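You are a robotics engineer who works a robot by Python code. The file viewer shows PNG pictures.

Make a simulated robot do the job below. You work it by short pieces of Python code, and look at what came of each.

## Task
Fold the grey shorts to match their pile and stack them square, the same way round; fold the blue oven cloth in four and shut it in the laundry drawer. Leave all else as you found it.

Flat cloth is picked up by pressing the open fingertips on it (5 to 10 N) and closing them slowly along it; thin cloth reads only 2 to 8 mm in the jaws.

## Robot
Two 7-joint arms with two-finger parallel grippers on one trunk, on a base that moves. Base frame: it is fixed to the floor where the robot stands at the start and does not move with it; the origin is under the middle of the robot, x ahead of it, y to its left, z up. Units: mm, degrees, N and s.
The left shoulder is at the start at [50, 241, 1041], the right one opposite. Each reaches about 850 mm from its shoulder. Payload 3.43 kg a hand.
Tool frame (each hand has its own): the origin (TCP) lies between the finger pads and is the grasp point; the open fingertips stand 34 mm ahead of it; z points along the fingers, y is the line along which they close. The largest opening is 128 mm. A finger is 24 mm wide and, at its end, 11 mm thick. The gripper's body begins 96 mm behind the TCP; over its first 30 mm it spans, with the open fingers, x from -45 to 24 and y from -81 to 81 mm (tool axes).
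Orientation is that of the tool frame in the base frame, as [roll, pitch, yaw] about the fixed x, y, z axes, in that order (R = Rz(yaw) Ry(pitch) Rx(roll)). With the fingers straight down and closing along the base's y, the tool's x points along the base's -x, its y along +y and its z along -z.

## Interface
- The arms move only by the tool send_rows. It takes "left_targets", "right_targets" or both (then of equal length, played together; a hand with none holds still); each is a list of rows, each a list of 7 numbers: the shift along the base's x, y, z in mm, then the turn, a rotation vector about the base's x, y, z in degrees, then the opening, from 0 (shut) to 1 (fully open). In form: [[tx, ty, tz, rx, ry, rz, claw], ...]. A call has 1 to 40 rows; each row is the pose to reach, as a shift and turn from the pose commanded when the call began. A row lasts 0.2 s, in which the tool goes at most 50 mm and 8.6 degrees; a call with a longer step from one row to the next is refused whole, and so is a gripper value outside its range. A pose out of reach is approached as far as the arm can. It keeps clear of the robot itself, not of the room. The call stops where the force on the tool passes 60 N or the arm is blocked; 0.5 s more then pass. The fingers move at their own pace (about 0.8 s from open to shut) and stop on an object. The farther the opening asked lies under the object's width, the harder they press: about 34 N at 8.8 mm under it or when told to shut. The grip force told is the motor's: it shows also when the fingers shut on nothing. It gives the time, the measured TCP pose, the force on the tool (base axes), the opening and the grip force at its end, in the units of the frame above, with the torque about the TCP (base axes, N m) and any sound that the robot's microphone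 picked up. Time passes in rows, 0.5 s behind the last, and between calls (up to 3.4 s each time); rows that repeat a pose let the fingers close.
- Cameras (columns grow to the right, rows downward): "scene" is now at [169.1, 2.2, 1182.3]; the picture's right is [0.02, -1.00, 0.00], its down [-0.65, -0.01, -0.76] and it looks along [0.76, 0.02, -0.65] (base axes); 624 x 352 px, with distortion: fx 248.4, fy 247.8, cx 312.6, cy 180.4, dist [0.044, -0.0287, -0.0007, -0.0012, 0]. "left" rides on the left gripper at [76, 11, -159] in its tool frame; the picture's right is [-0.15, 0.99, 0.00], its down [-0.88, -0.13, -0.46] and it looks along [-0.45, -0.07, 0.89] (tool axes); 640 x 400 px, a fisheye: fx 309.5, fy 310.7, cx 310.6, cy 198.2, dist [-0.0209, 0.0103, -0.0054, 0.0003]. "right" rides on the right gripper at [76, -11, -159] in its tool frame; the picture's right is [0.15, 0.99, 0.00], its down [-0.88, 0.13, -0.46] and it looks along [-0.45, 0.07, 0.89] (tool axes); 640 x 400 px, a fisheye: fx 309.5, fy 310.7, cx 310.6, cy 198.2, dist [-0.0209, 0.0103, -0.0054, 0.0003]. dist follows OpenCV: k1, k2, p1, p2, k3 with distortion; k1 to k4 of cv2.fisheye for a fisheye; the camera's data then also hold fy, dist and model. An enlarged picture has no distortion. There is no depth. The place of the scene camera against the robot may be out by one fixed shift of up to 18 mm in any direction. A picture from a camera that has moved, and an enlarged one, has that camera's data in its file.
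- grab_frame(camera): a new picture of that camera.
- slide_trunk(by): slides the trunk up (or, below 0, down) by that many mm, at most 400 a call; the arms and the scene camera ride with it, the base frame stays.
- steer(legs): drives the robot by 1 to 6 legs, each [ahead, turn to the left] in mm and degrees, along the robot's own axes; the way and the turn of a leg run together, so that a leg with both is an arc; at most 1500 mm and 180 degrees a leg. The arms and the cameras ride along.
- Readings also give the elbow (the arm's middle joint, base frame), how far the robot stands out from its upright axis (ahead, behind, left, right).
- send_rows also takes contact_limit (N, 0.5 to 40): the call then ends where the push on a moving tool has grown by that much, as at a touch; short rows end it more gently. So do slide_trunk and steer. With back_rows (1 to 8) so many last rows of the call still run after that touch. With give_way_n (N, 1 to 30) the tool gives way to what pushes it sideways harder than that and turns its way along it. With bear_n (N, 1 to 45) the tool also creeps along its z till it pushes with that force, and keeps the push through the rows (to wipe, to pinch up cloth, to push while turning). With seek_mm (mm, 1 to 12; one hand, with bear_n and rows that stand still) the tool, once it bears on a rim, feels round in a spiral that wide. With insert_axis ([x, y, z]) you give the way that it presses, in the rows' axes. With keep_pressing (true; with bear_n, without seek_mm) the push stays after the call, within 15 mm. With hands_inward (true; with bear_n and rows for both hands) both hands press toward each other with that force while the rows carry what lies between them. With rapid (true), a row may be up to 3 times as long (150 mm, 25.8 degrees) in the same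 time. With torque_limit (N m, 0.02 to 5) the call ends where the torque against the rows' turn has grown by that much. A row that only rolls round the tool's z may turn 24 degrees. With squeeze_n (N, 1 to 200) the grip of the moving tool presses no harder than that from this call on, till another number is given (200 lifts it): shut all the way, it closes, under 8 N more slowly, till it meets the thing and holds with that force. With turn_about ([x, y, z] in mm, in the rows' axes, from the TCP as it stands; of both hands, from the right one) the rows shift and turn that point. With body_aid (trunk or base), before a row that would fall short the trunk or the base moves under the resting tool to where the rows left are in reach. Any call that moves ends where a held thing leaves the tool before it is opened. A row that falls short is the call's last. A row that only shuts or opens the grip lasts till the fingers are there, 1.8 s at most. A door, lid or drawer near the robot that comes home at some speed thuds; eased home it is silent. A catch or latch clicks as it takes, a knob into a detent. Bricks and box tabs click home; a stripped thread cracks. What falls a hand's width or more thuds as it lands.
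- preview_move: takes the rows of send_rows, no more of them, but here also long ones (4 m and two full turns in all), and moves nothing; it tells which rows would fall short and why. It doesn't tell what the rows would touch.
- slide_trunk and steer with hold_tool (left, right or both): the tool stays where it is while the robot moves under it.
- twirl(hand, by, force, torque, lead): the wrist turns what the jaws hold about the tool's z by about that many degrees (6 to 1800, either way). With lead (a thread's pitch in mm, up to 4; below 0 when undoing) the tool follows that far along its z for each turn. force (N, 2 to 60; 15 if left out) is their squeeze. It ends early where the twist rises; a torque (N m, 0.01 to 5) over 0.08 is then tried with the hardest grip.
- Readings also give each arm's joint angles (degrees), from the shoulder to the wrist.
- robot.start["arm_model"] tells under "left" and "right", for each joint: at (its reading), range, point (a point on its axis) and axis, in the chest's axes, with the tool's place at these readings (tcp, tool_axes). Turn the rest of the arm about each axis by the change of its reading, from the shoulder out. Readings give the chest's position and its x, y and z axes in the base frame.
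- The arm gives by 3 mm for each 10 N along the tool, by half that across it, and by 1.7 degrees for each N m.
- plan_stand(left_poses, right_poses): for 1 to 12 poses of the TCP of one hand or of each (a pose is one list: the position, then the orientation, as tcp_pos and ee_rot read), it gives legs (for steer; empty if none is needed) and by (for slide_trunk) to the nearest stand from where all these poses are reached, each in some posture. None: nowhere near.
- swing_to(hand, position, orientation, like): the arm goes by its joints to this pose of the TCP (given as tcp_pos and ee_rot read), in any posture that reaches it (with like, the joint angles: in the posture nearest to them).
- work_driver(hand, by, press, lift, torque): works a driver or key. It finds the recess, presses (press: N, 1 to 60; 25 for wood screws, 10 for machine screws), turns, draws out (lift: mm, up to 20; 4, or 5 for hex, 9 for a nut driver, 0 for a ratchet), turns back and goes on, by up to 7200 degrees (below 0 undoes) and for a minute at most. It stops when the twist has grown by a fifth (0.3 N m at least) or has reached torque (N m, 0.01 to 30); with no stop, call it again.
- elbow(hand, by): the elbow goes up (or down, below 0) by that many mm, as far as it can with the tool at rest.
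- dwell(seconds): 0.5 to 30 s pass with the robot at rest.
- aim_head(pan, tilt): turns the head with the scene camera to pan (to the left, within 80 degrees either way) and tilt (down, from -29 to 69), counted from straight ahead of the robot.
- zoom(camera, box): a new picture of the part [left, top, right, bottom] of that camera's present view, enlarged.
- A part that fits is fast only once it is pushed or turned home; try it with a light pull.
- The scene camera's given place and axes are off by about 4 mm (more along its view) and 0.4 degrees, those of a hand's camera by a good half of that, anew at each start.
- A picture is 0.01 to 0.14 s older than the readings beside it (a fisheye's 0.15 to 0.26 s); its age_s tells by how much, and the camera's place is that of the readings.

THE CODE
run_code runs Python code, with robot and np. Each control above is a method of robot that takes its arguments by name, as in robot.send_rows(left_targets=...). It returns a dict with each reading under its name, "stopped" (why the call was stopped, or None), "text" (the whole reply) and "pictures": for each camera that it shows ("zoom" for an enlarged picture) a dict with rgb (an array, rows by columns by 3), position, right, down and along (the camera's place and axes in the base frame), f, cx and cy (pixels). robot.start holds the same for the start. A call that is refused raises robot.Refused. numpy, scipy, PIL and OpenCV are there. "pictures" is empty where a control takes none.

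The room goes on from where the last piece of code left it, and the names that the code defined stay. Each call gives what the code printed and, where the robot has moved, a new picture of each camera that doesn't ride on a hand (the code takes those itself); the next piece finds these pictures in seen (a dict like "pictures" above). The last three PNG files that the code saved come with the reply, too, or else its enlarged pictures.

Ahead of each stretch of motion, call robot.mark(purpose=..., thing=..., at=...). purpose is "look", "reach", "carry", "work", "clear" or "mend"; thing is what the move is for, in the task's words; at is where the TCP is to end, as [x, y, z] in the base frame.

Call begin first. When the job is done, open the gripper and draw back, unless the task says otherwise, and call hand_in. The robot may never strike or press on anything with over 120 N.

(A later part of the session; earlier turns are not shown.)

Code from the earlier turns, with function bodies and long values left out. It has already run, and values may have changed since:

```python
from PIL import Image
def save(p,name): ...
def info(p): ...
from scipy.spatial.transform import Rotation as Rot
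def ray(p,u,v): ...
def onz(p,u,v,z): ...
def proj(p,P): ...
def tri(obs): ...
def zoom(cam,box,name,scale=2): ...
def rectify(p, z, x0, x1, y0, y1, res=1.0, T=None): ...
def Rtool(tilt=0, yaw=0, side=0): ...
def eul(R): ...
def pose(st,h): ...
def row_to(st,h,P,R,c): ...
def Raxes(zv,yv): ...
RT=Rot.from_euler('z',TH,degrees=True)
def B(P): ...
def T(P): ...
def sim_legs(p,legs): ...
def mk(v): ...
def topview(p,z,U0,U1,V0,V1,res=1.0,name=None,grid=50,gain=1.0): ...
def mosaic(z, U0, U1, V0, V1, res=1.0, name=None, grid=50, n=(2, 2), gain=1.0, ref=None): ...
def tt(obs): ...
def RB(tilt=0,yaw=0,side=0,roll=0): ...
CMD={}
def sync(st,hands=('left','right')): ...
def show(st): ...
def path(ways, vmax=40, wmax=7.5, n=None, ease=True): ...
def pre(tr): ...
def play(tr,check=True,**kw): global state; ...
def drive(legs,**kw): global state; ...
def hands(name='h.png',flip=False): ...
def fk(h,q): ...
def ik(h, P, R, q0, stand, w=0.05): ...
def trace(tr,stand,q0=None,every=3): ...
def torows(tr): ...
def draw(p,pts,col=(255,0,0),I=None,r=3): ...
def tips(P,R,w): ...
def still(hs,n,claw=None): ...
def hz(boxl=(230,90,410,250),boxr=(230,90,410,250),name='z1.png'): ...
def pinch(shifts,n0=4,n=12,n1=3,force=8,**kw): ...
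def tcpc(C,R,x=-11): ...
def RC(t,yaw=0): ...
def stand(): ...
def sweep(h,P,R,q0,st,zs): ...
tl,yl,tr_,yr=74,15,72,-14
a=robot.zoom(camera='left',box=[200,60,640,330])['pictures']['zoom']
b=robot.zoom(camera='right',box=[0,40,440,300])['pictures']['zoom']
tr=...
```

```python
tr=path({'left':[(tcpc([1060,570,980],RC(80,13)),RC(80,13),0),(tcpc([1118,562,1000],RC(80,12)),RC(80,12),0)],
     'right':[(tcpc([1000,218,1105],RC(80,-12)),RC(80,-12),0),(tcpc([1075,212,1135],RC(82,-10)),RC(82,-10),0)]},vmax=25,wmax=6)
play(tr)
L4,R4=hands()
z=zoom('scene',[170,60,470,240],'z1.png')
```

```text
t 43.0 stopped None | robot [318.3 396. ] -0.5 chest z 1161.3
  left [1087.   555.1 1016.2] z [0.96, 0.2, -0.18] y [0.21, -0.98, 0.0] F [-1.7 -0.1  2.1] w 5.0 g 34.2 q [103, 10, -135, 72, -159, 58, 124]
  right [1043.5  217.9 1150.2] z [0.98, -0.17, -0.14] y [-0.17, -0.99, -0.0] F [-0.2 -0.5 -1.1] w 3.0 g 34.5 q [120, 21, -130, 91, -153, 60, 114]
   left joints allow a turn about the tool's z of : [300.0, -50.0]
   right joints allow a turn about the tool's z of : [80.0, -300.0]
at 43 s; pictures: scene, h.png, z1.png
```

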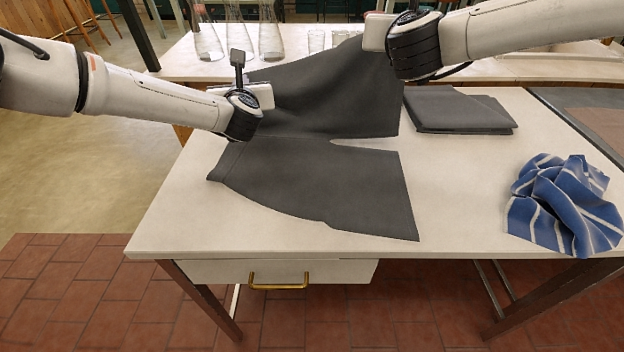

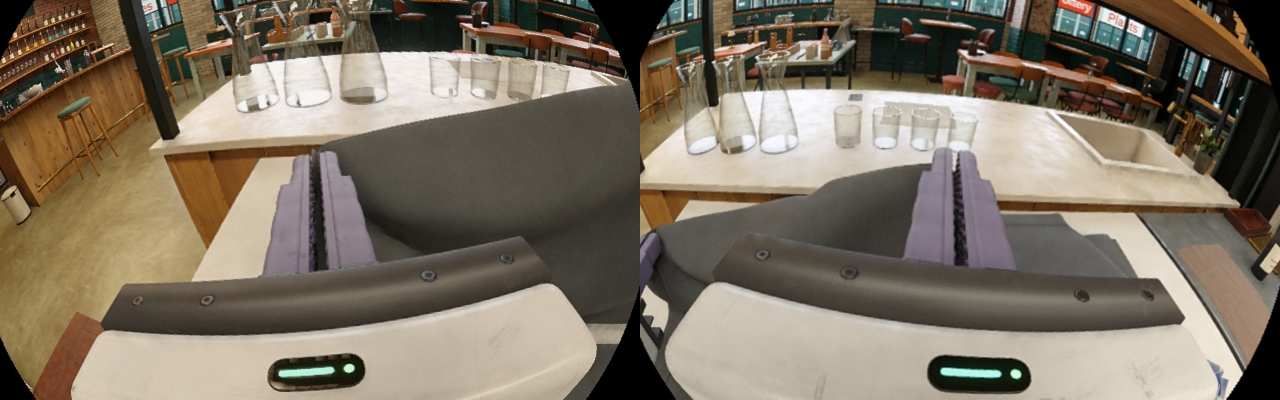

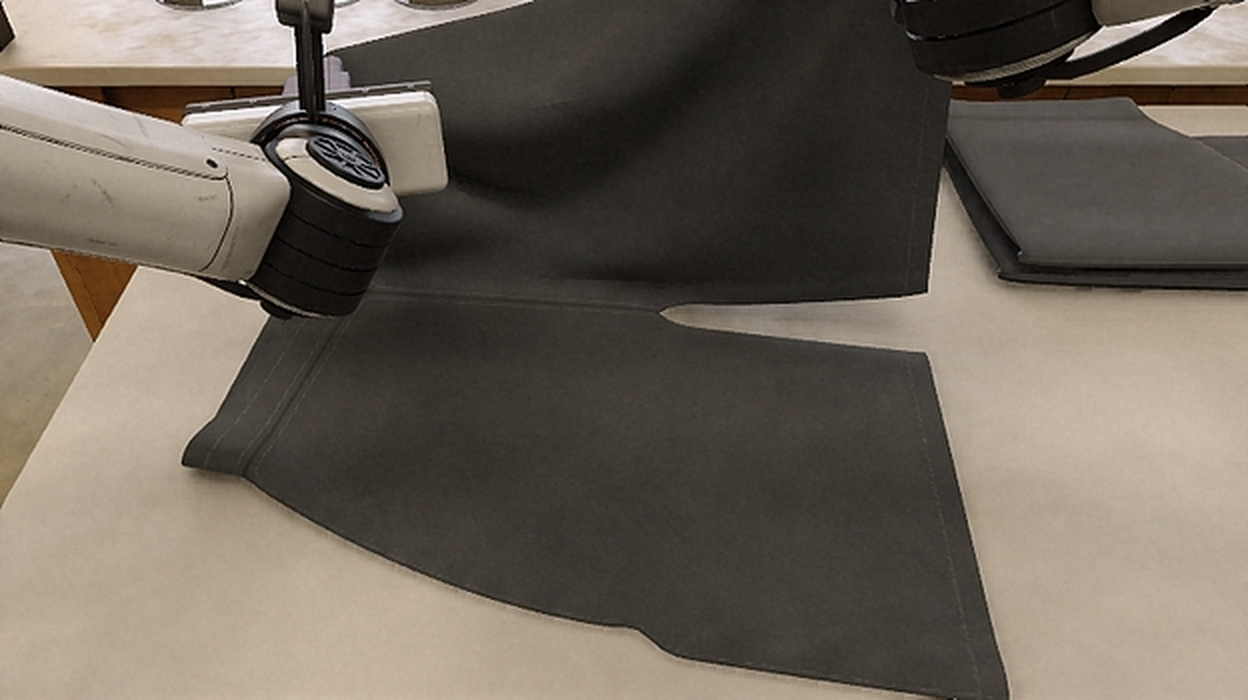

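```python
z_=z
print([T(onz(z_,927/2,293/2,zz)) for zz in (850,870,890)],T(onz(z_,927/2,353/2,852)))
robot.mark(purpose='work',thing='grey shorts, fold far leg onto near leg',at=B(tcpc([850,230,900],RC(74,-12))).tolist())
tr=path({'left':[(tcpc([1098,564,982],RC(80,12)),RC(80,12),0),(tcpc([1058,570,955],RC(80,13)),RC(80,13),0),(tcpc([1018,576,922],RC(79,15)),RC(79,15),0),(tcpc([992,580,900],RC(77,15)),RC(77,15),0)],
     'right':[(tcpc([1055,213,1097],RC(82,-10)),RC(82,-10),0),(tcpc([1003,218,1040],RC(82,-12)),RC(82,-12),0),(tcpc([925,225,962],RC(80,-14)),RC(80,-14),0),(tcpc([868,230,915],RC(77,-14)),RC(77,-14),0)]},vmax=22,wmax=6)
play(tr)
L4,R4=hands()
z=zoom('scene',[170,80,470,260],'z1.png')
mosaic(855,680,1200,50,780,0.6,'top.png',n=(2,3),gain=1.3)
```

```text
[array([1096.2,  136.6,  850. ]), array([1068.7,  148.2,  870. ]), array([1041.1,  159.9,  890. ])] [1021.9  155.2  852. ]
t 47.2 stopped None | robot [318.3 396. ] -0.5 chest z 1161.1
  left [962.4 572.3 917.9] z [0.94, 0.25, -0.22] y [0.26, -0.97, -0.0] F [-0.4 -1.   3. ] w 5.0 g 34.2 q [100, 13, -142, 97, -164, 81, 139]
  right [837.8 237.6 933.2] z [0.94, -0.24, -0.22] y [-0.25, -0.97, 0.0] F [ 0.2 -0.5 -1.3] w 3.0 g 34.7 q [100, 13, -139, 121, -163, 104, 143]
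   left joints allow a turn about the tool's z of : [310.0, -30.0]
   right joints allow a turn about the tool's z of : [30.0, -320.0]
at 47 s; pictures: scene, h.png, z1.png, top.png
```

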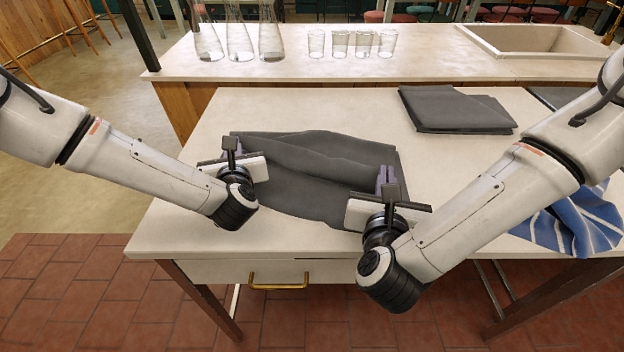

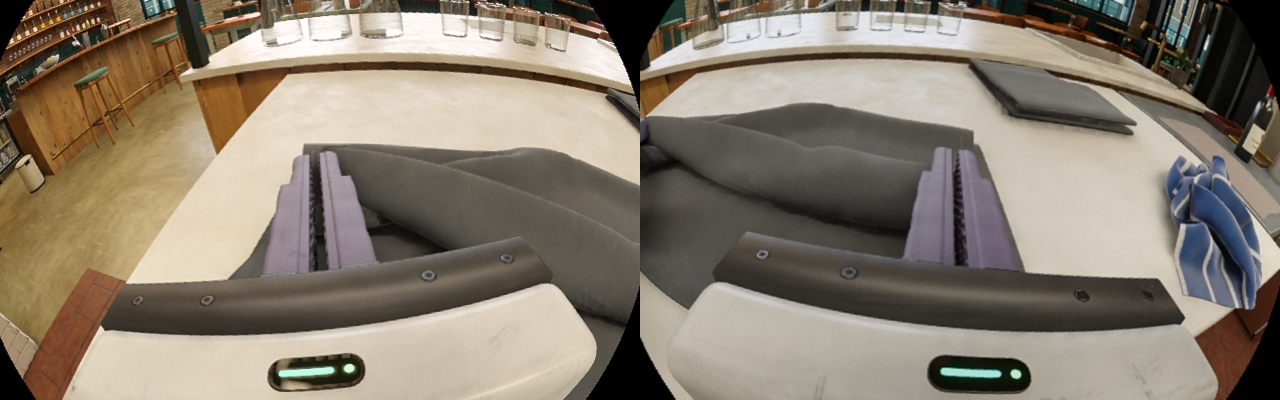

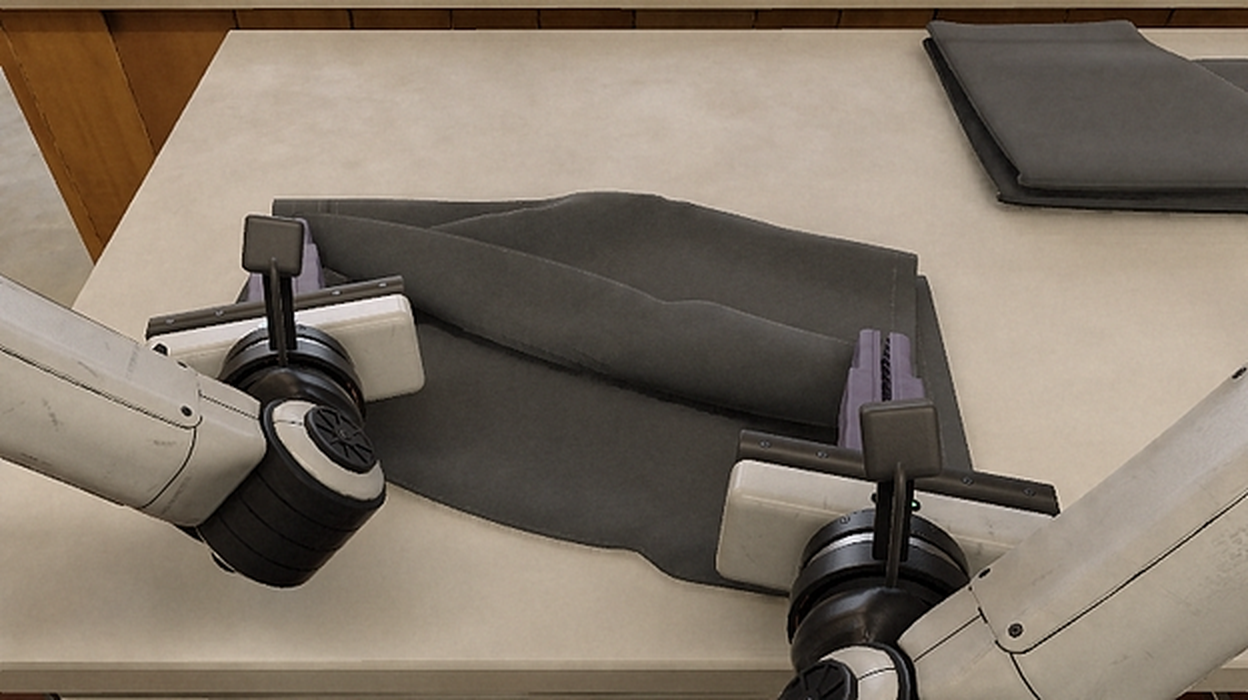

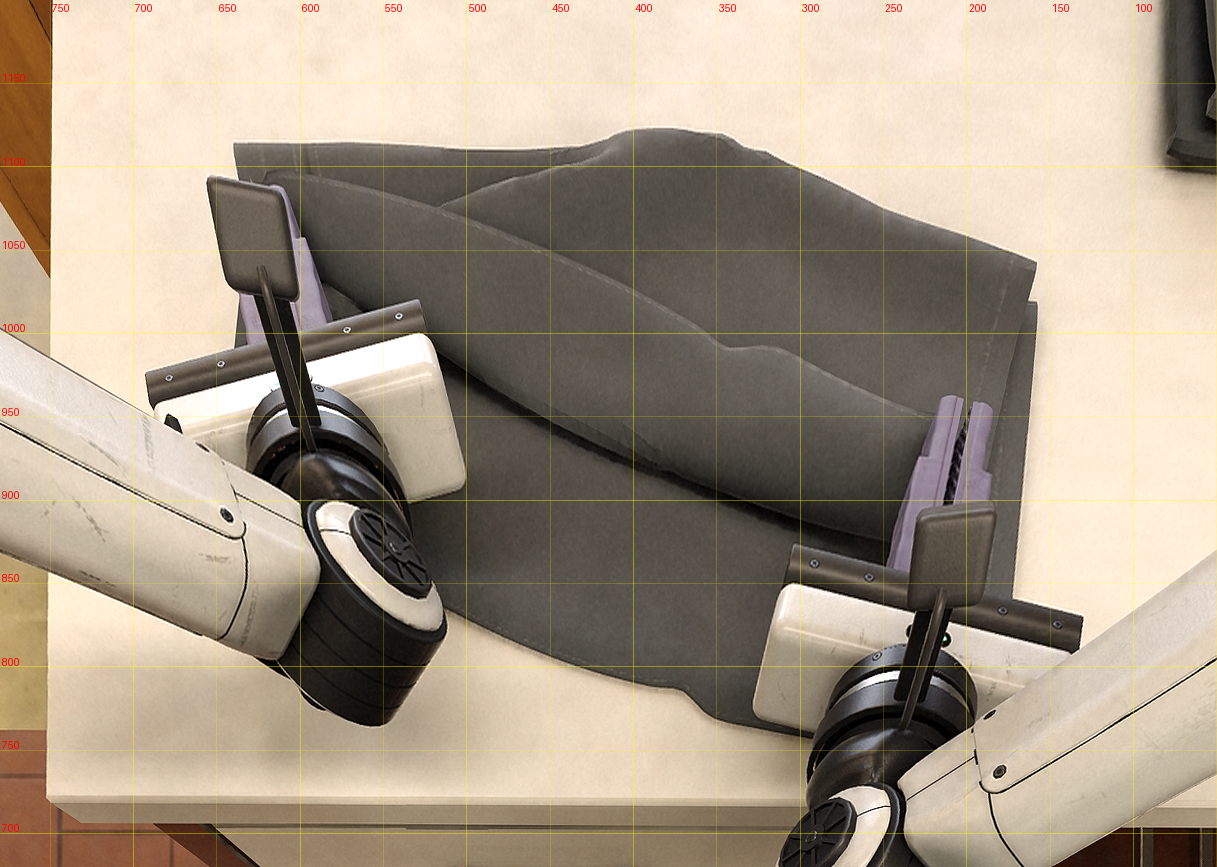

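```python
tr=path({'left':[(tcpc([984,581,892],RC(76,15)),RC(76,15),0)],
     'right':[(tcpc([830,232,897],RC(74,-14)),RC(74,-14),0)]},n=5)
play(tr)
L4,R4=hands()
mosaic(855,680,1200,50,780,0.6,'top.png',n=(2,3),gain=1.3)
```

```text
t 48.7 stopped None | robot [318.3 396. ] -0.5 chest z 1161.1
  left [954.1 573.3 910.3] z [0.94, 0.25, -0.24] y [0.26, -0.96, 0.0] F [-1.9  0.9  2.2] w 5.0 g 33.5 q [99, 13, -142, 98, -163, 81, 140]
  right [800.9 239.  917.2] z [0.93, -0.23, -0.27] y [-0.24, -0.97, 0.0] F [ 1.5  0.3 -1.4] w 3.0 g 34.2 q [97, 13, -139, 126, -163, 108, 145]
   left joints allow a turn about the tool's z of : [310.0, -30.0]
   right joints allow a turn about the tool's z of : [20.0, -330.0]
at 49 s; pictures: scene, h.png, top.png
```

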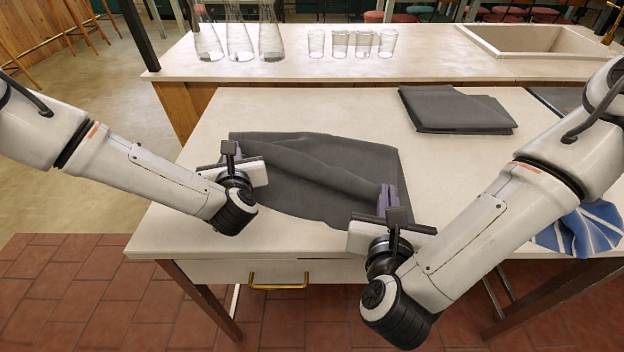

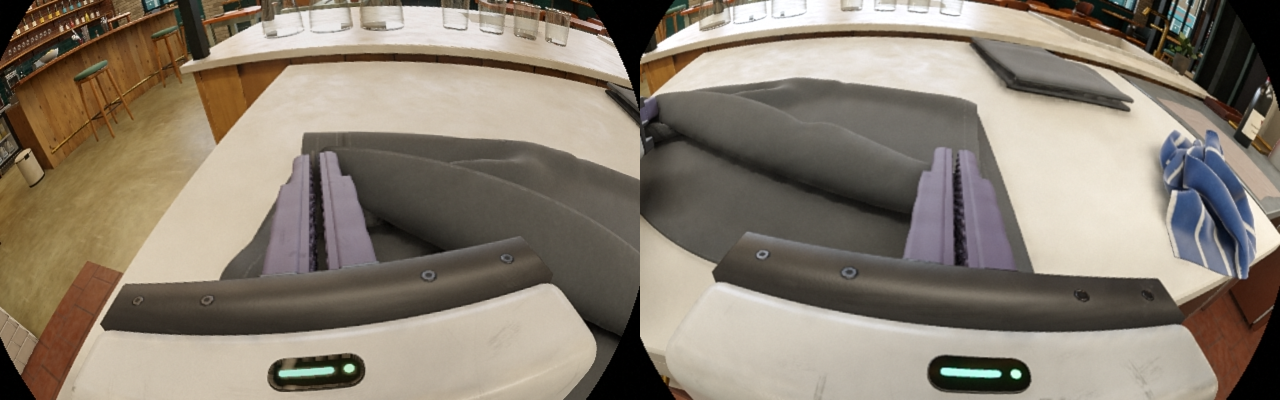

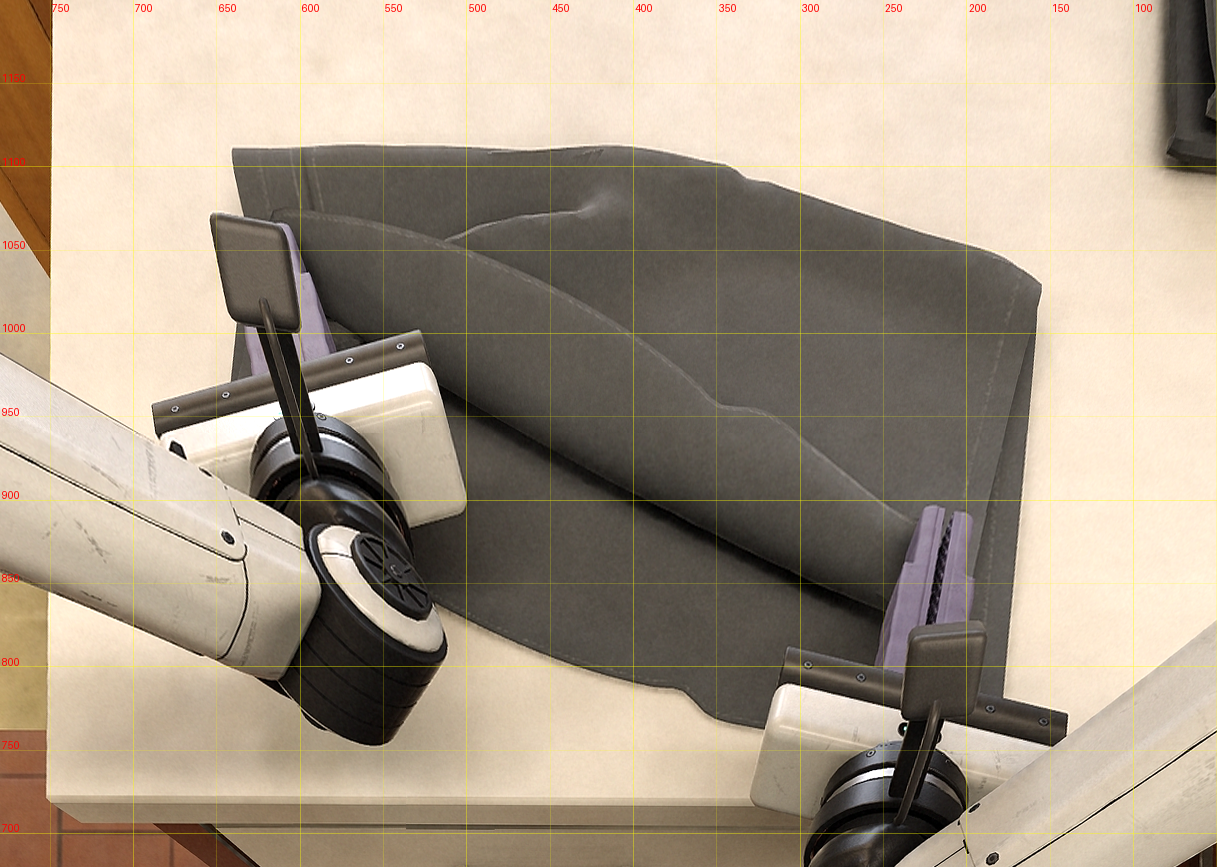

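```python
def cat(*trs):
    return {h:(np.vstack([t[h][0] for t in trs]),Rot.concatenate([t[h][1] for t in trs]),np.concatenate([t[h][2] for t in trs])) for h in trs[0]}
robot.mark(purpose='clear',thing='grey shorts',at=B([800,120,1030]).tolist())
t1=still(['left','right'],3,0.35)
for h in CMD: CMD[h][2]=0.35
t2=path({'left':[([945,610,945],RC(72,15),0.4),([930,690,1030],RC(55,10),0.5)],
     'right':[([795,200,955],RC(72,-14),0.4),([800,110,1030],RC(55,-10),0.5)]},vmax=40)
play(cat(t1,t2))
z=zoom('scene',[170,80,470,260],'z1.png')
mosaic(855,680,1200,50,780,0.6,'top.png',n=(2,3),gain=1.3)
```

```text
t 51.8 stopped None | robot [318.3 396. ] -0.5 chest z 1161.0
  left [ 929.5  690.  1030. ] z [0.81, 0.14, -0.58] y [0.18, -0.98, 0.0] F [0.7 0.  1.7] w 63.0 g 0.1 q [118, 54, -124, 113, -137, 59, 88]
  right [ 800.   109.9 1030. ] z [0.81, -0.14, -0.57] y [-0.17, -0.98, -0.0] F [-0.8 -0.5 -0.8] w 64.2 g 0.1 q [127, 65, -130, 141, -141, 73, 96]
   left joints allow a turn about the tool's z of : [270.0, -100.0]
   right joints allow a turn about the tool's z of : [80.0, -270.0]
at 52 s; pictures: scene, z1.png, top.png
```

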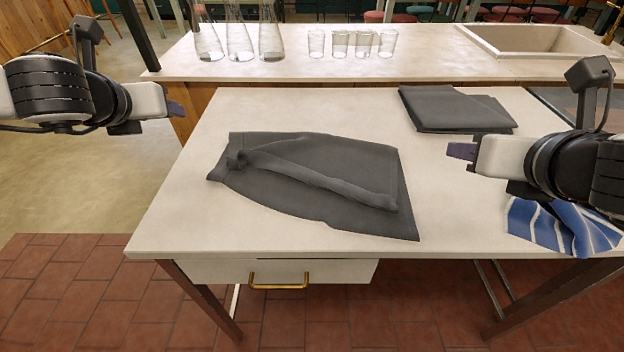

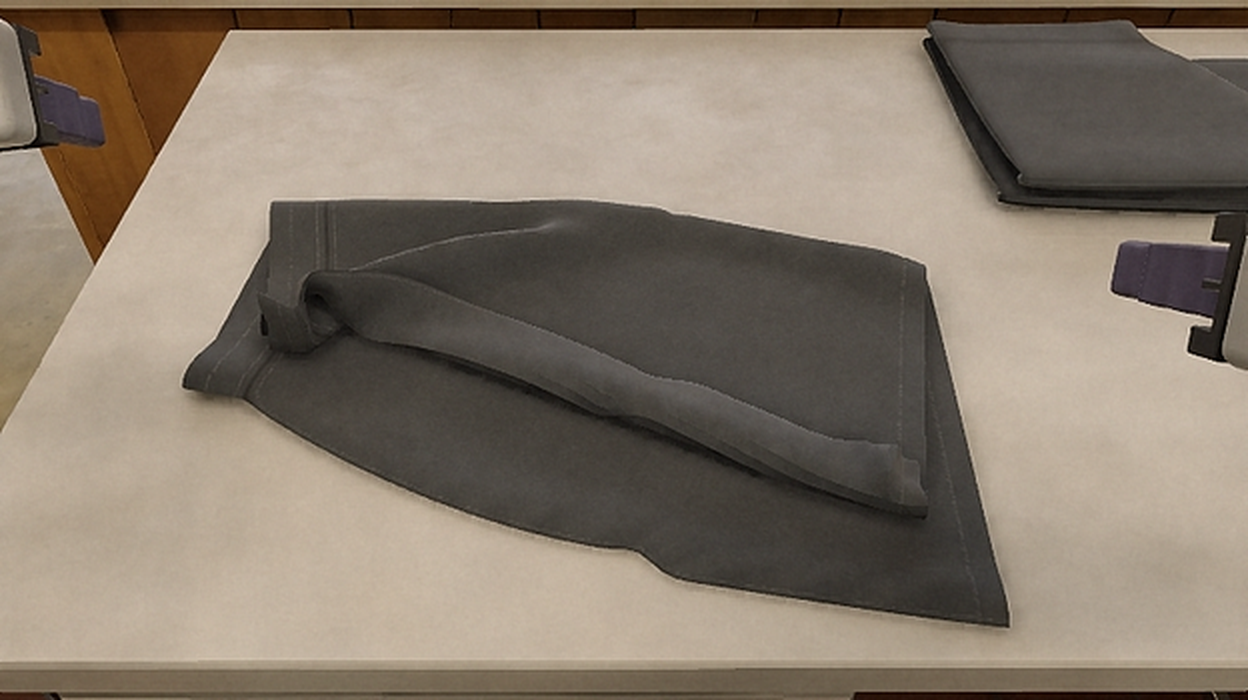

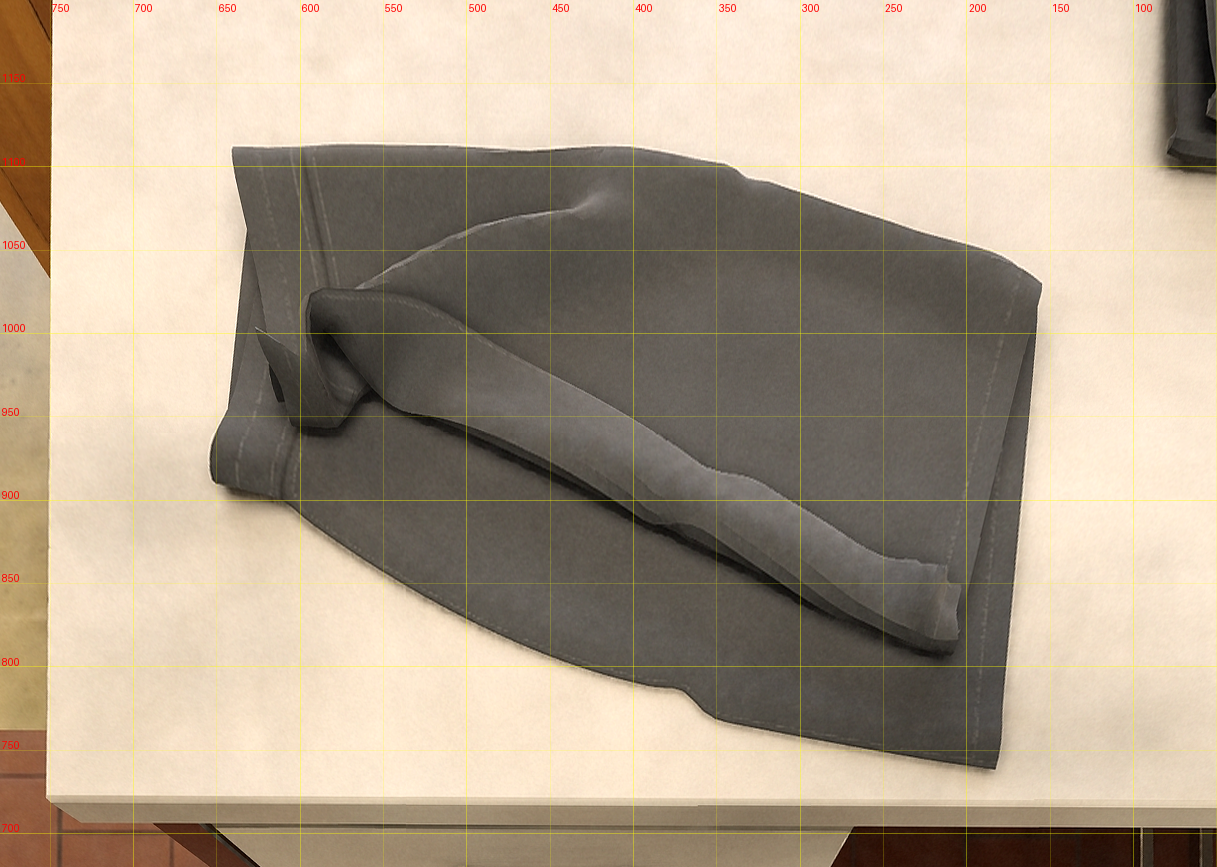

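```python
def look(cam,P,half,name=None,gain=1.5):
    f=robot.grab_frame(camera=cam)['pictures'][cam]
    u,v=proj(f,B(P))[0]; H,W=f['rgb'].shape[:2]
    hv=half if cam!='scene' else half*0.56
    box=[int(np.clip(u-half,0,W-9)),int(np.clip(v-hv,0,H-9)),int(np.clip(u+half,8,W-1)),int(np.clip(v+hv,8,H-1))]
    p=robot.zoom(camera=cam,box=box)['pictures']['zoom']
    p['im']=(255*(p['rgb']/255.)**(1/gain)).astype(np.uint8)
    if name: Image.fromarray(p['im']).save(name)
    return p
def side(ps,name):
    H=max(p['im'].shape[0] for p in ps)
    Image.fromarray(np.hstack([np.pad(p['im'],((0,H-p['im'].shape[0]),(0,0),(0,0))) for p in ps])).save(name)
L5,R5=hands()
a=look('left',[930,480,865],90); b=look('right',[880,330,865],100); side([a,b],'z1.png')
c=look('scene',[970,570,865],52); d=look('scene',[850,260,865],52); side([c,d],'z2.png')
```

```text
at 52 s; pictures: h.png, z1.png, z2.png
```

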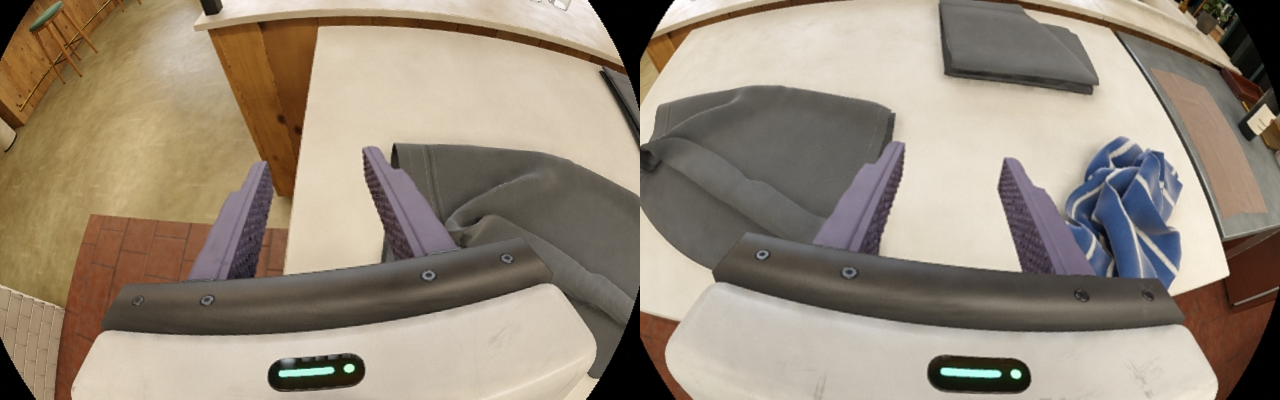

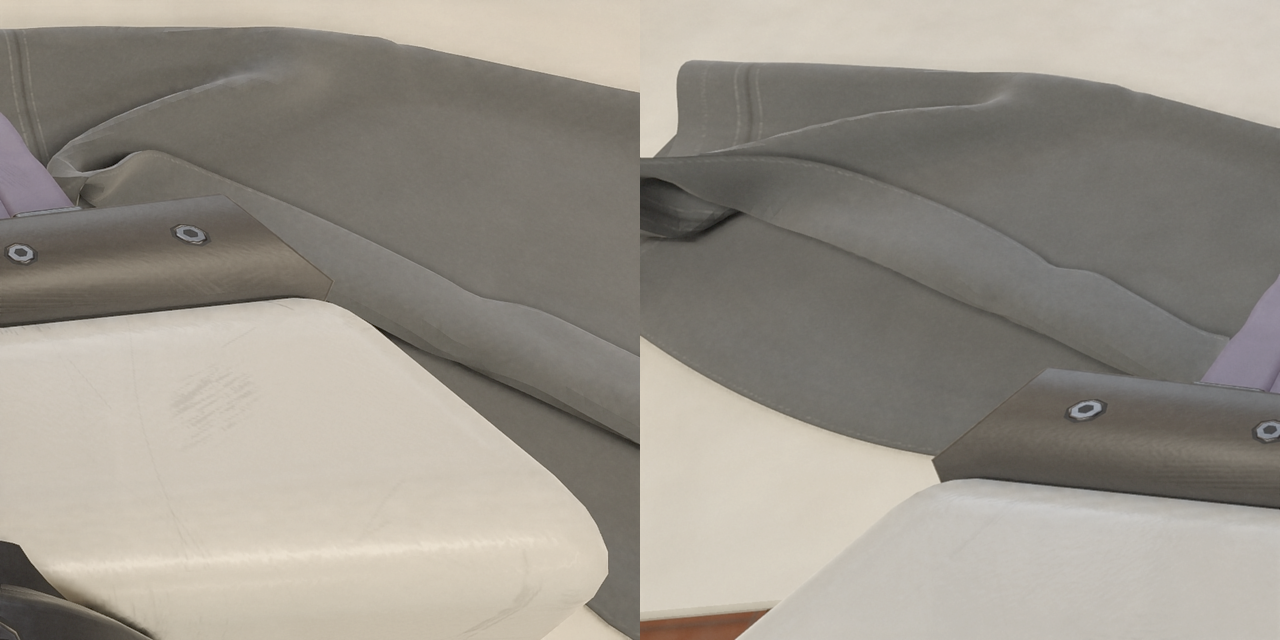

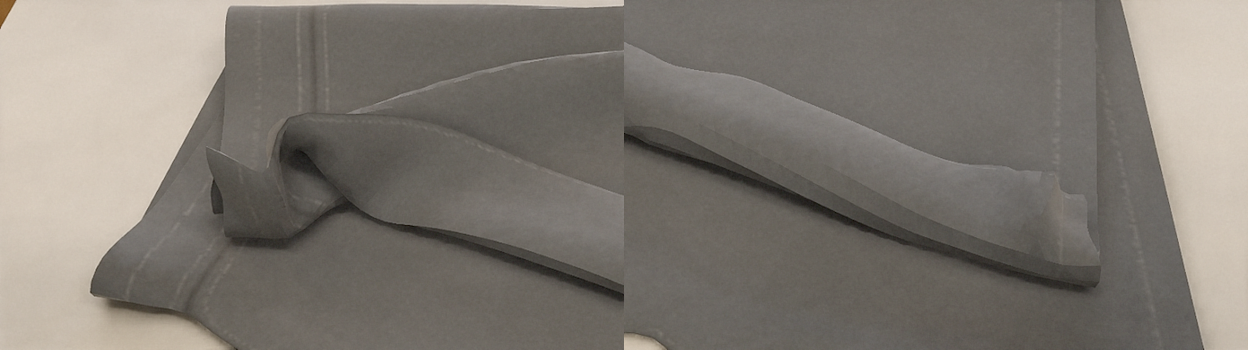

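```python
# correct the head camera's sideways bias (seen at the fingertips)
def fix(p):
    q=dict(p); q['position']=np.array(p['position'])+B([0,-8,0]); return q
cf,df=fix(c),fix(d)
print('notch',tt([(a,480,297),(b,1055-640,266)]),tt([(df,700-624,70),(b,1055-640,266)]))
print('notch2',tt([(a,515,302),(b,1092-640,270)]),tt([(df,740-624,76),(b,1092-640,270)]))
print('pleat end',tt([(a,265,78),(b,1005-640,98)]))
print('fold kink',tt([(a,455,358),(df,650-624,140)]))
def curve_z(p1,pts1,p2,pts2):
    # points of a curve in p1 matched to a polyline in p2 by epipolar search
    out=[]; Q=np.array(pts2,float)
    Qd=np.vstack([np.linspace(Q[i],Q[i+1],60) for i in range(len(Q)-1)])
    for u,v in pts1:
        best=None
        for zz in np.arange(845,920,0.5):
            P=onz(p1,u,v,zz); e=np.linalg.norm(Qd-proj(p2,P)[0],axis=1).min()
            if best is None or e<best[0]: best=(e,T(P))
        out.append((best[1].round(),round(best[0],1)))
    return out
print(curve_z(a,[(135,151),(170,163),(220,193),(300,227),(400,268)],b,[(0,158),(90,154),(170,163),(250,190),(330,220),(415,266),(452,270),(520,310),(580,338)]))
print('waistband far corner',tt([(cf,228,6),(b,682-640,62)]))
```

```text
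notch (array([916. , 346.2, 864.8]), array([1.1, 1.1])) (array([909.8, 340.4, 868.4]), array([4.6, 4.6]))
notch2 (array([915.7, 325.6, 859.5]), array([1.1, 1.1])) (array([913.1, 323.1, 859.7]), array([3.3, 3.3]))
pleat end (array([1056.6,  411.4,  872. ]), array([7.6, 7.6]))
fold kink (array([884.1, 358.9, 849.7]), array([0.9, 0.9]))
[(array([998., 500., 857.]), np.float64(0.2)), (array([990., 480., 858.]), np.float64(0.1)), (array([975., 447., 845.]), np.float64(5.6)), (array([955., 407., 845.]), np.float64(4.6)), (array([932., 365., 849.]), np.float64(0.2))]
waistband far corner (array([1082.3,  621.6,  878.8]), array([2.7, 2.7]))
at 52 s; pictures: none, as the robot has not moved
```

```python
b2=look('right',[975,590,875],40); a2=look('left',[985,570,875],45); side([a2,b2],'z1.png')
c2=look('scene',[975,590,875],40); Image.fromarray(c2['im']).resize((1248,700),Image.LANCZOS).save('z2.png')
```

```text
at 52 s; pictures: z1.png, z2.png
```

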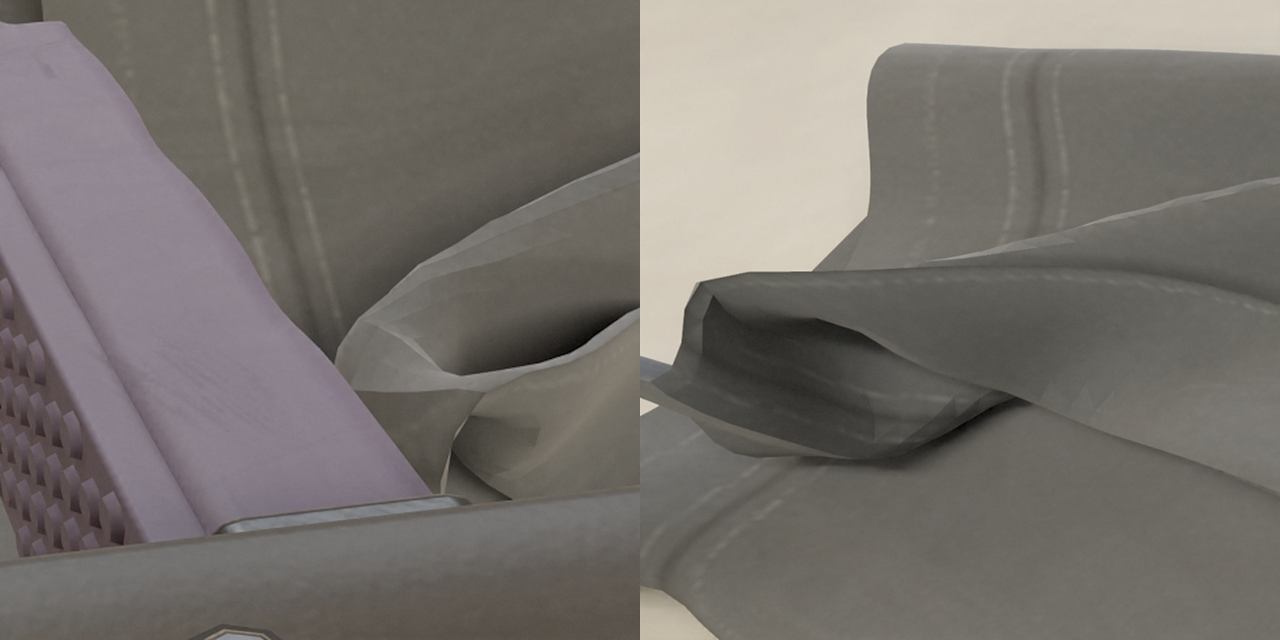

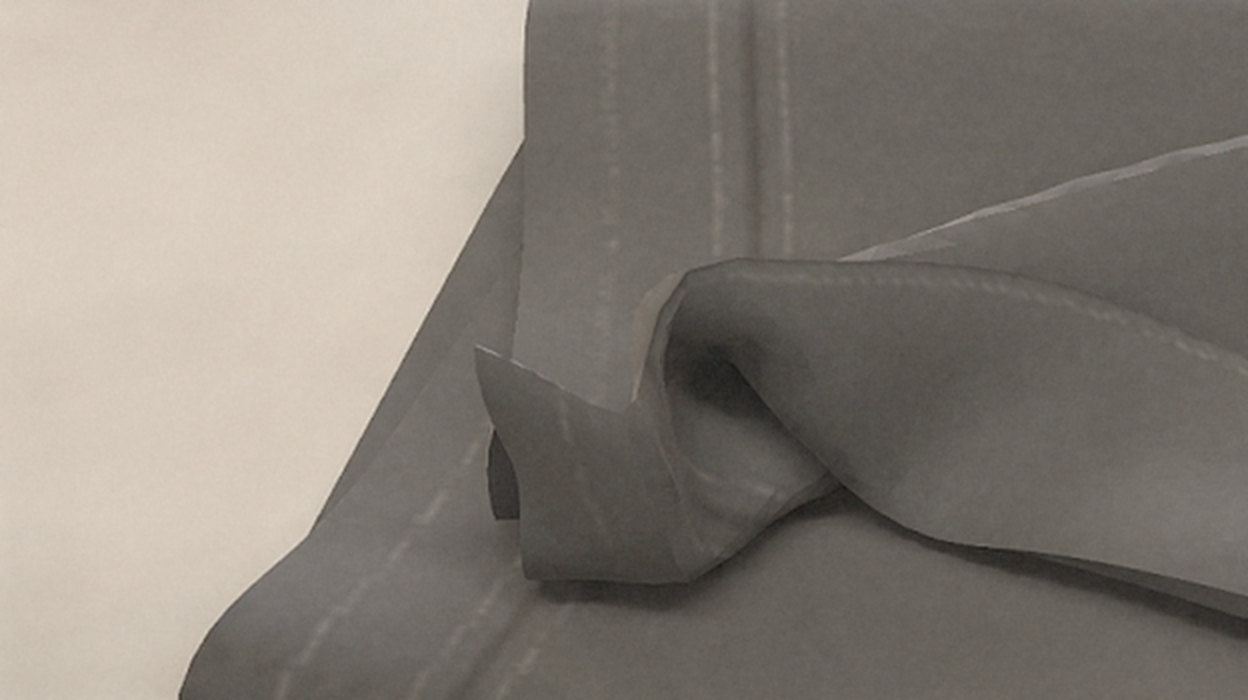

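```python
c2f=fix(c2)
print('crest',tt([(c2f,688/2,270/2),(b2,58,283)]))
print('notch',tt([(c2f,632/2,405/2),(b2,37,370)]))
print('foldbottom',tt([(c2f,690/2,580/2),(b2,245,458)]))
print('foldbottom2',tt([(c2f,525/2,578/2),(b2,105,455)]))
print('apex',[T(onz(c2f,477/2,347/2,zz)) for zz in (875,885,895,905)])
b3=robot.zoom(camera='right',box=[0,130,24,175])['pictures']['zoom']; b3['im']=(255*(b3['rgb']/255.)**(1/1.5)).astype(np.uint8)
I=draw({**b3,'rgb':b3['im']},[onz(c2f,477/2,347/2,zz) for zz in (875,885,895,905)]); I.save('z1.png')
```

```text
crest (array([956.4, 560.8, 913.3]), array([2.6, 2.6]))
notch (array([939.3, 568.8, 901.1]), array([3., 3.]))
foldbottom (array([941.9, 568.9, 860.8]), array([2.7, 2.7]))
foldbottom2 (array([939.6, 594.4, 864.6]), array([3.5, 3.5]))
apex [array([979.5, 608. , 875. ]), array([967.7, 602.7, 885. ]), array([955.9, 597.4, 895. ]), array([944. , 592.1, 905. ])]
at 52 s; pictures: z1.png
```

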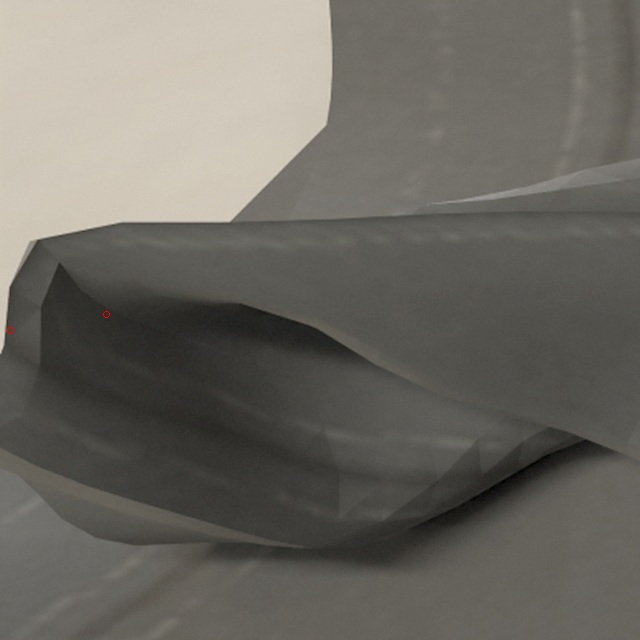

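```python
def RV(yaw=0,tilt=0,lean=0,az=0):
    # camera side at angle yaw from table-forward; tilt: fingers point forward; lean: fingers point left; az turns all
    return RT*Rot.from_euler('z',az,degrees=True)*Rot.from_euler('x',lean,degrees=True)*Rot.from_euler('y',-tilt,degrees=True)*Rot.from_euler('z',yaw,degrees=True)*Rot.from_euler('xyz',[180,0,0],degrees=True)
def tip(C,R): return np.array(C,float)-T(R.apply([0,0,34]))
print((RV(0,30)*RC(30).inv()).magnitude())
robot.mark(purpose='mend',thing='grey shorts, turn the folded-back edge over',at=B([942,588,914]).tolist())
tr=path({'left':[([935,620,1000],RV(-45,22),0.4),(tip([943,588,925],RV(-90,0)),RV(-90,0),0.36)],
         'right':[([870,220,1030],RV(-15,28),0.6),(tip([935,320,930],RV(-26,0)),RV(-26,0),0.7)]})
play(tr)
L5,R5=hands()
a=look('left',[945,585,890],70); b=look('right',[910,330,862],130); side([a,b],'z1.png')
```

```text
2.393226921684476e-16
t 56.6 stopped None | robot [318.3 396. ] -0.5 chest z 1161.9
  left [943.4 588.2 958.9] z [0.0, -0.01, -1.0] y [-1.0, -0.0, -0.0] F [-2.2  0.8  0.3] w 47.0 g 0.1 q [101, 17, -111, 48, -69, 84, -62]
  right [934.8 320.2 963.9] z [-0.0, -0.0, -1.0] y [-0.44, -0.9, 0.0] F [ 0.4 -1.3 -0.7] w 90.5 g 0.0 q [99, 0, -108, 37, -69, 87, 60]
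   left joints allow a turn about the tool's z of : [110.0, -240.0]
   right joints allow a turn about the tool's z of : [110.0, -230.0]
at 57 s; pictures: scene, h.png, z1.png
```

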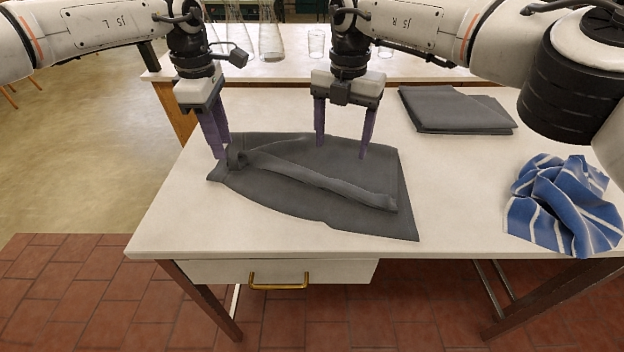

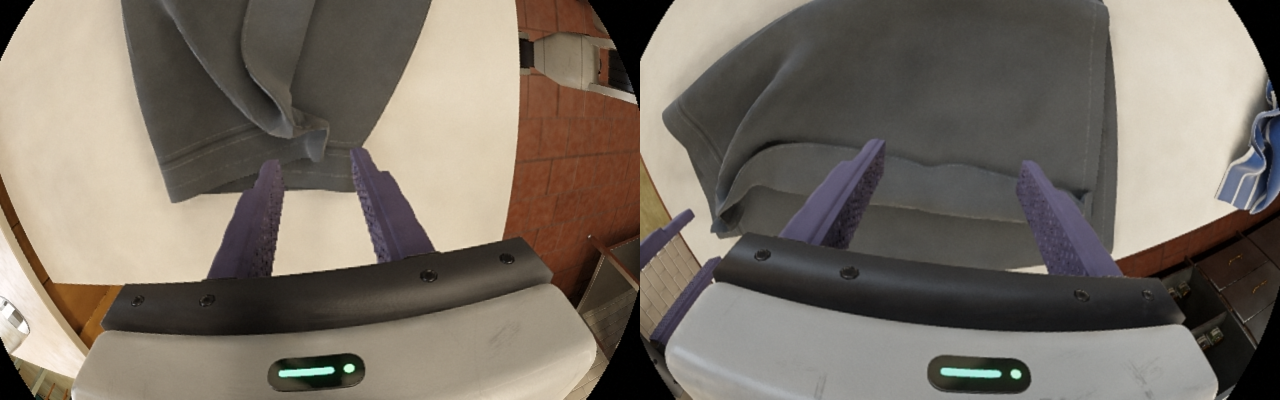

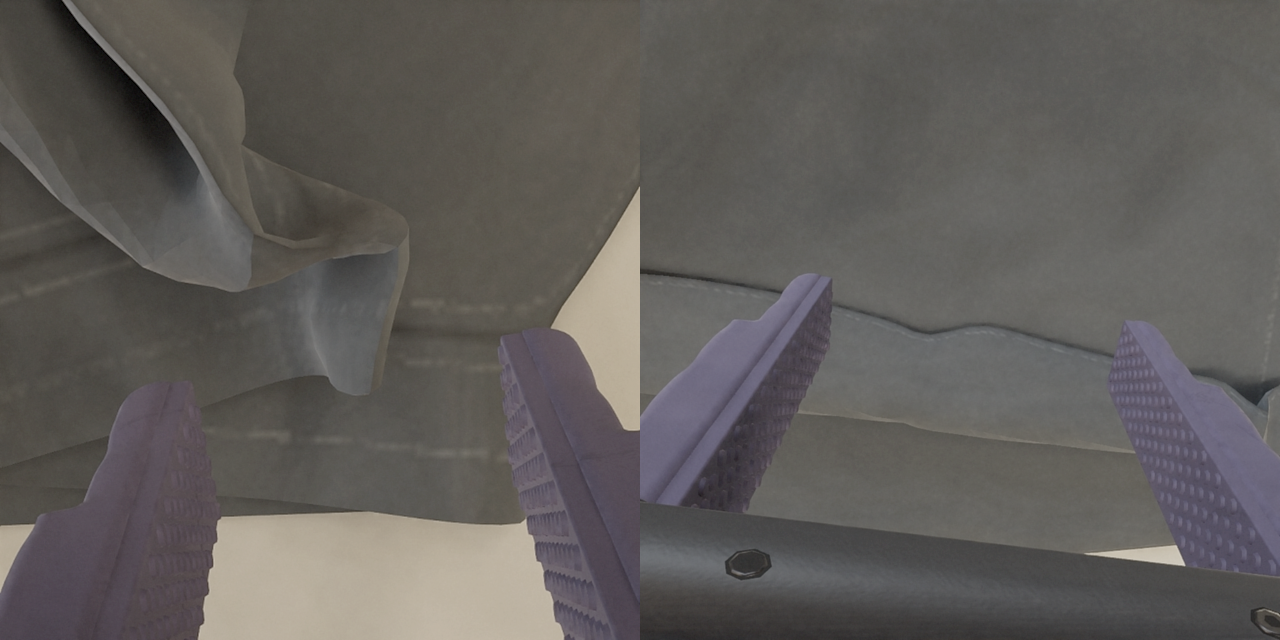

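```python
print('apex',tt([(c2f,477/2,347/2),(a,368,393)]),'notch',tt([(c2f,632/2,405/2),(a,400,245)]),tt([(b2,37,370),(a,400,245)]))
print('flap notch',tt([(df,700-624,70),(b,930-640,334)]),tt([(df,740-624,76),(b,975-640,325)]))
for zz in (860,):
    print([T(onz(R5,u-640,v,zz)).round() for u,v in [(790,141),(830,146),(880,152),(925,165),(950,162),(1010,175),(1060,183),(1085,190)]])
    print([T(onz(R5,u-640,v,zz)).round() for u,v in [(760,186),(810,191),(880,201),(950,213),(1020,220),(1075,226)]])
topview(R5,858,720,1150,120,700,0.5,'top.png',gain=1.3)
```

```text
apex (array([937.4, 589. , 910.5]), array([0.2, 0.2])) notch (array([929.2, 565.4, 906. ]), array([0.5, 0.5])) (array([932.8, 562.5, 910. ]), array([4.3, 4.3]))
flap notch (array([915.4, 341. , 857.5]), array([3., 3.])) (array([913. , 322.8, 855.6]), array([1.1, 1.1]))
[array([987., 466., 860.]), array([967., 428., 860.]), array([945., 384., 860.]), array([920., 349., 860.]), array([916., 326., 860.]), array([887., 276., 860.]), array([864., 229., 860.]), array([848., 204., 860.])]
[array([957., 529., 860.]), array([932., 471., 860.]), array([898., 403., 860.]), array([865., 342., 860.]), array([835., 277., 860.]), array([808., 219., 860.])]
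at 57 s; pictures: top.png
```

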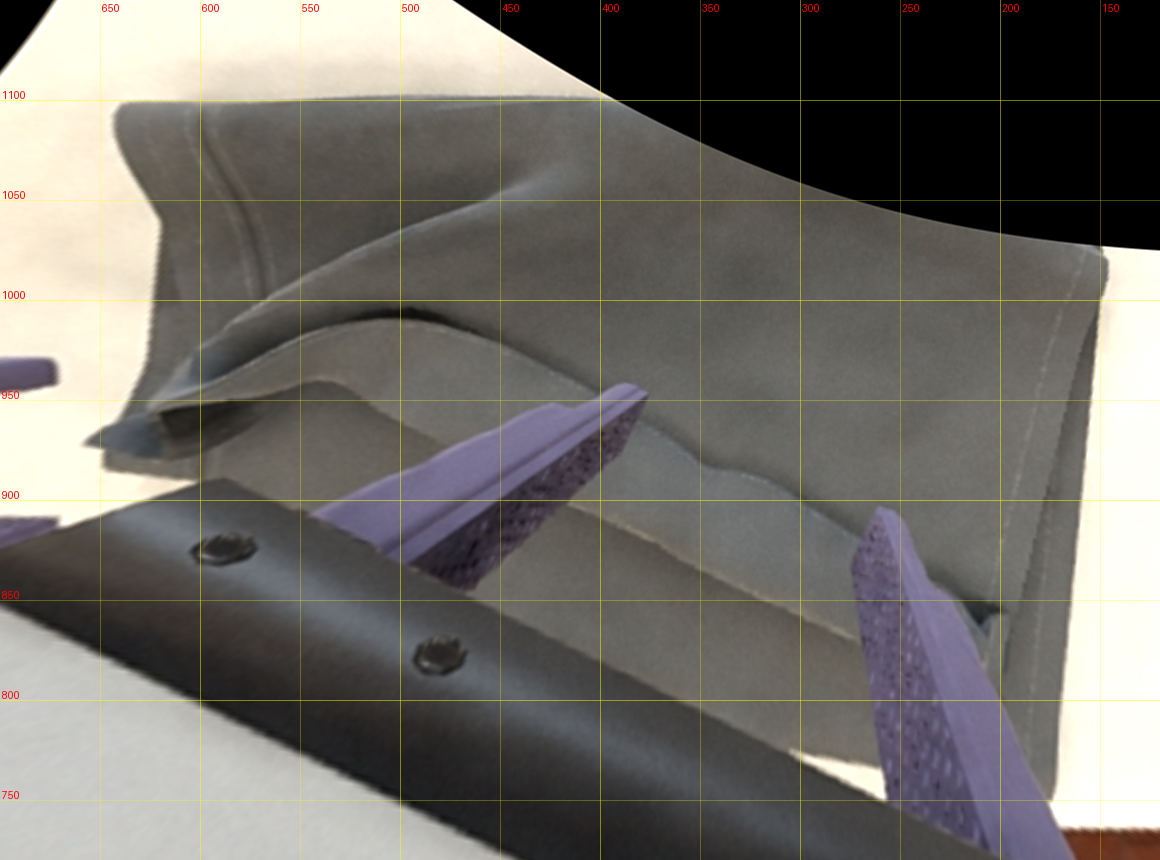

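```python
t1=path({'left':[(tip([938,582,886],RV(-90,0)),None,0.34)]},n=3)
p,R,_=t1['left']; t2={'left':(np.tile(p[-1],(4,1)),Rot.concatenate([R[2]]*4),np.array([0.2,0.05,0,0]))}
play(cat(t1,t2))
tr=path({'left':[(tip([922,605,888],RV(-90,22)),RV(-90,22),0),(tip([912,627,878],RV(-90,44)),RV(-90,44),0)]},vmax=15,wmax=6)
play(tr)
L5,R5=hands()
z=zoom('scene',[170,80,470,260],'z1.png')
```

```text
t 64.3 stopped None | robot [318.3 396. ] -0.5 chest z 1161.9
  left [938.1 581.9 919.7] z [0.0, 0.0, -1.0] y [-1.0, -0.0, -0.0] F [-2.2  0.4  1.2] w 3.0 g 34.3 q [98, 18, -111, 51, -71, 80, -59]
  right [934.8 320.1 963.9] z [-0.0, -0.0, -1.0] y [-0.44, -0.9, 0.0] F [ 0.1 -1.2 -0.9] w 90.5 g 0.1 q [99, 0, -108, 37, -69, 87, 60]
   left_mean force : [-2.11, 0.78, 1.13]
   right_mean force : [-0.07, -1.23, -0.91]
   left joints allow a turn about the tool's z of : [110.0, -240.0]
t 66.7 stopped None | robot [318.3 396. ] -0.5 chest z 1160.4
  left [889.3 626.3 902.2] z [0.7, -0.0, -0.72] y [-0.72, 0.0, -0.7] F [-0.6 -0.6  1.3] w 3.0 g 34.0 q [103, 49, -123, 114, -141, 53, 0]
  right [934.8 320.1 964. ] z [-0.0, -0.0, -1.0] y [-0.44, -0.9, 0.0] F [ 0.2 -1.1 -1.6] w 90.5 g 0.0 q [100, 0, -108, 37, -69, 87, 60]
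   left joints allow a turn about the tool's z of : [190.0, -230.0]
at 67 s; pictures: scene, h.png, z1.png
```

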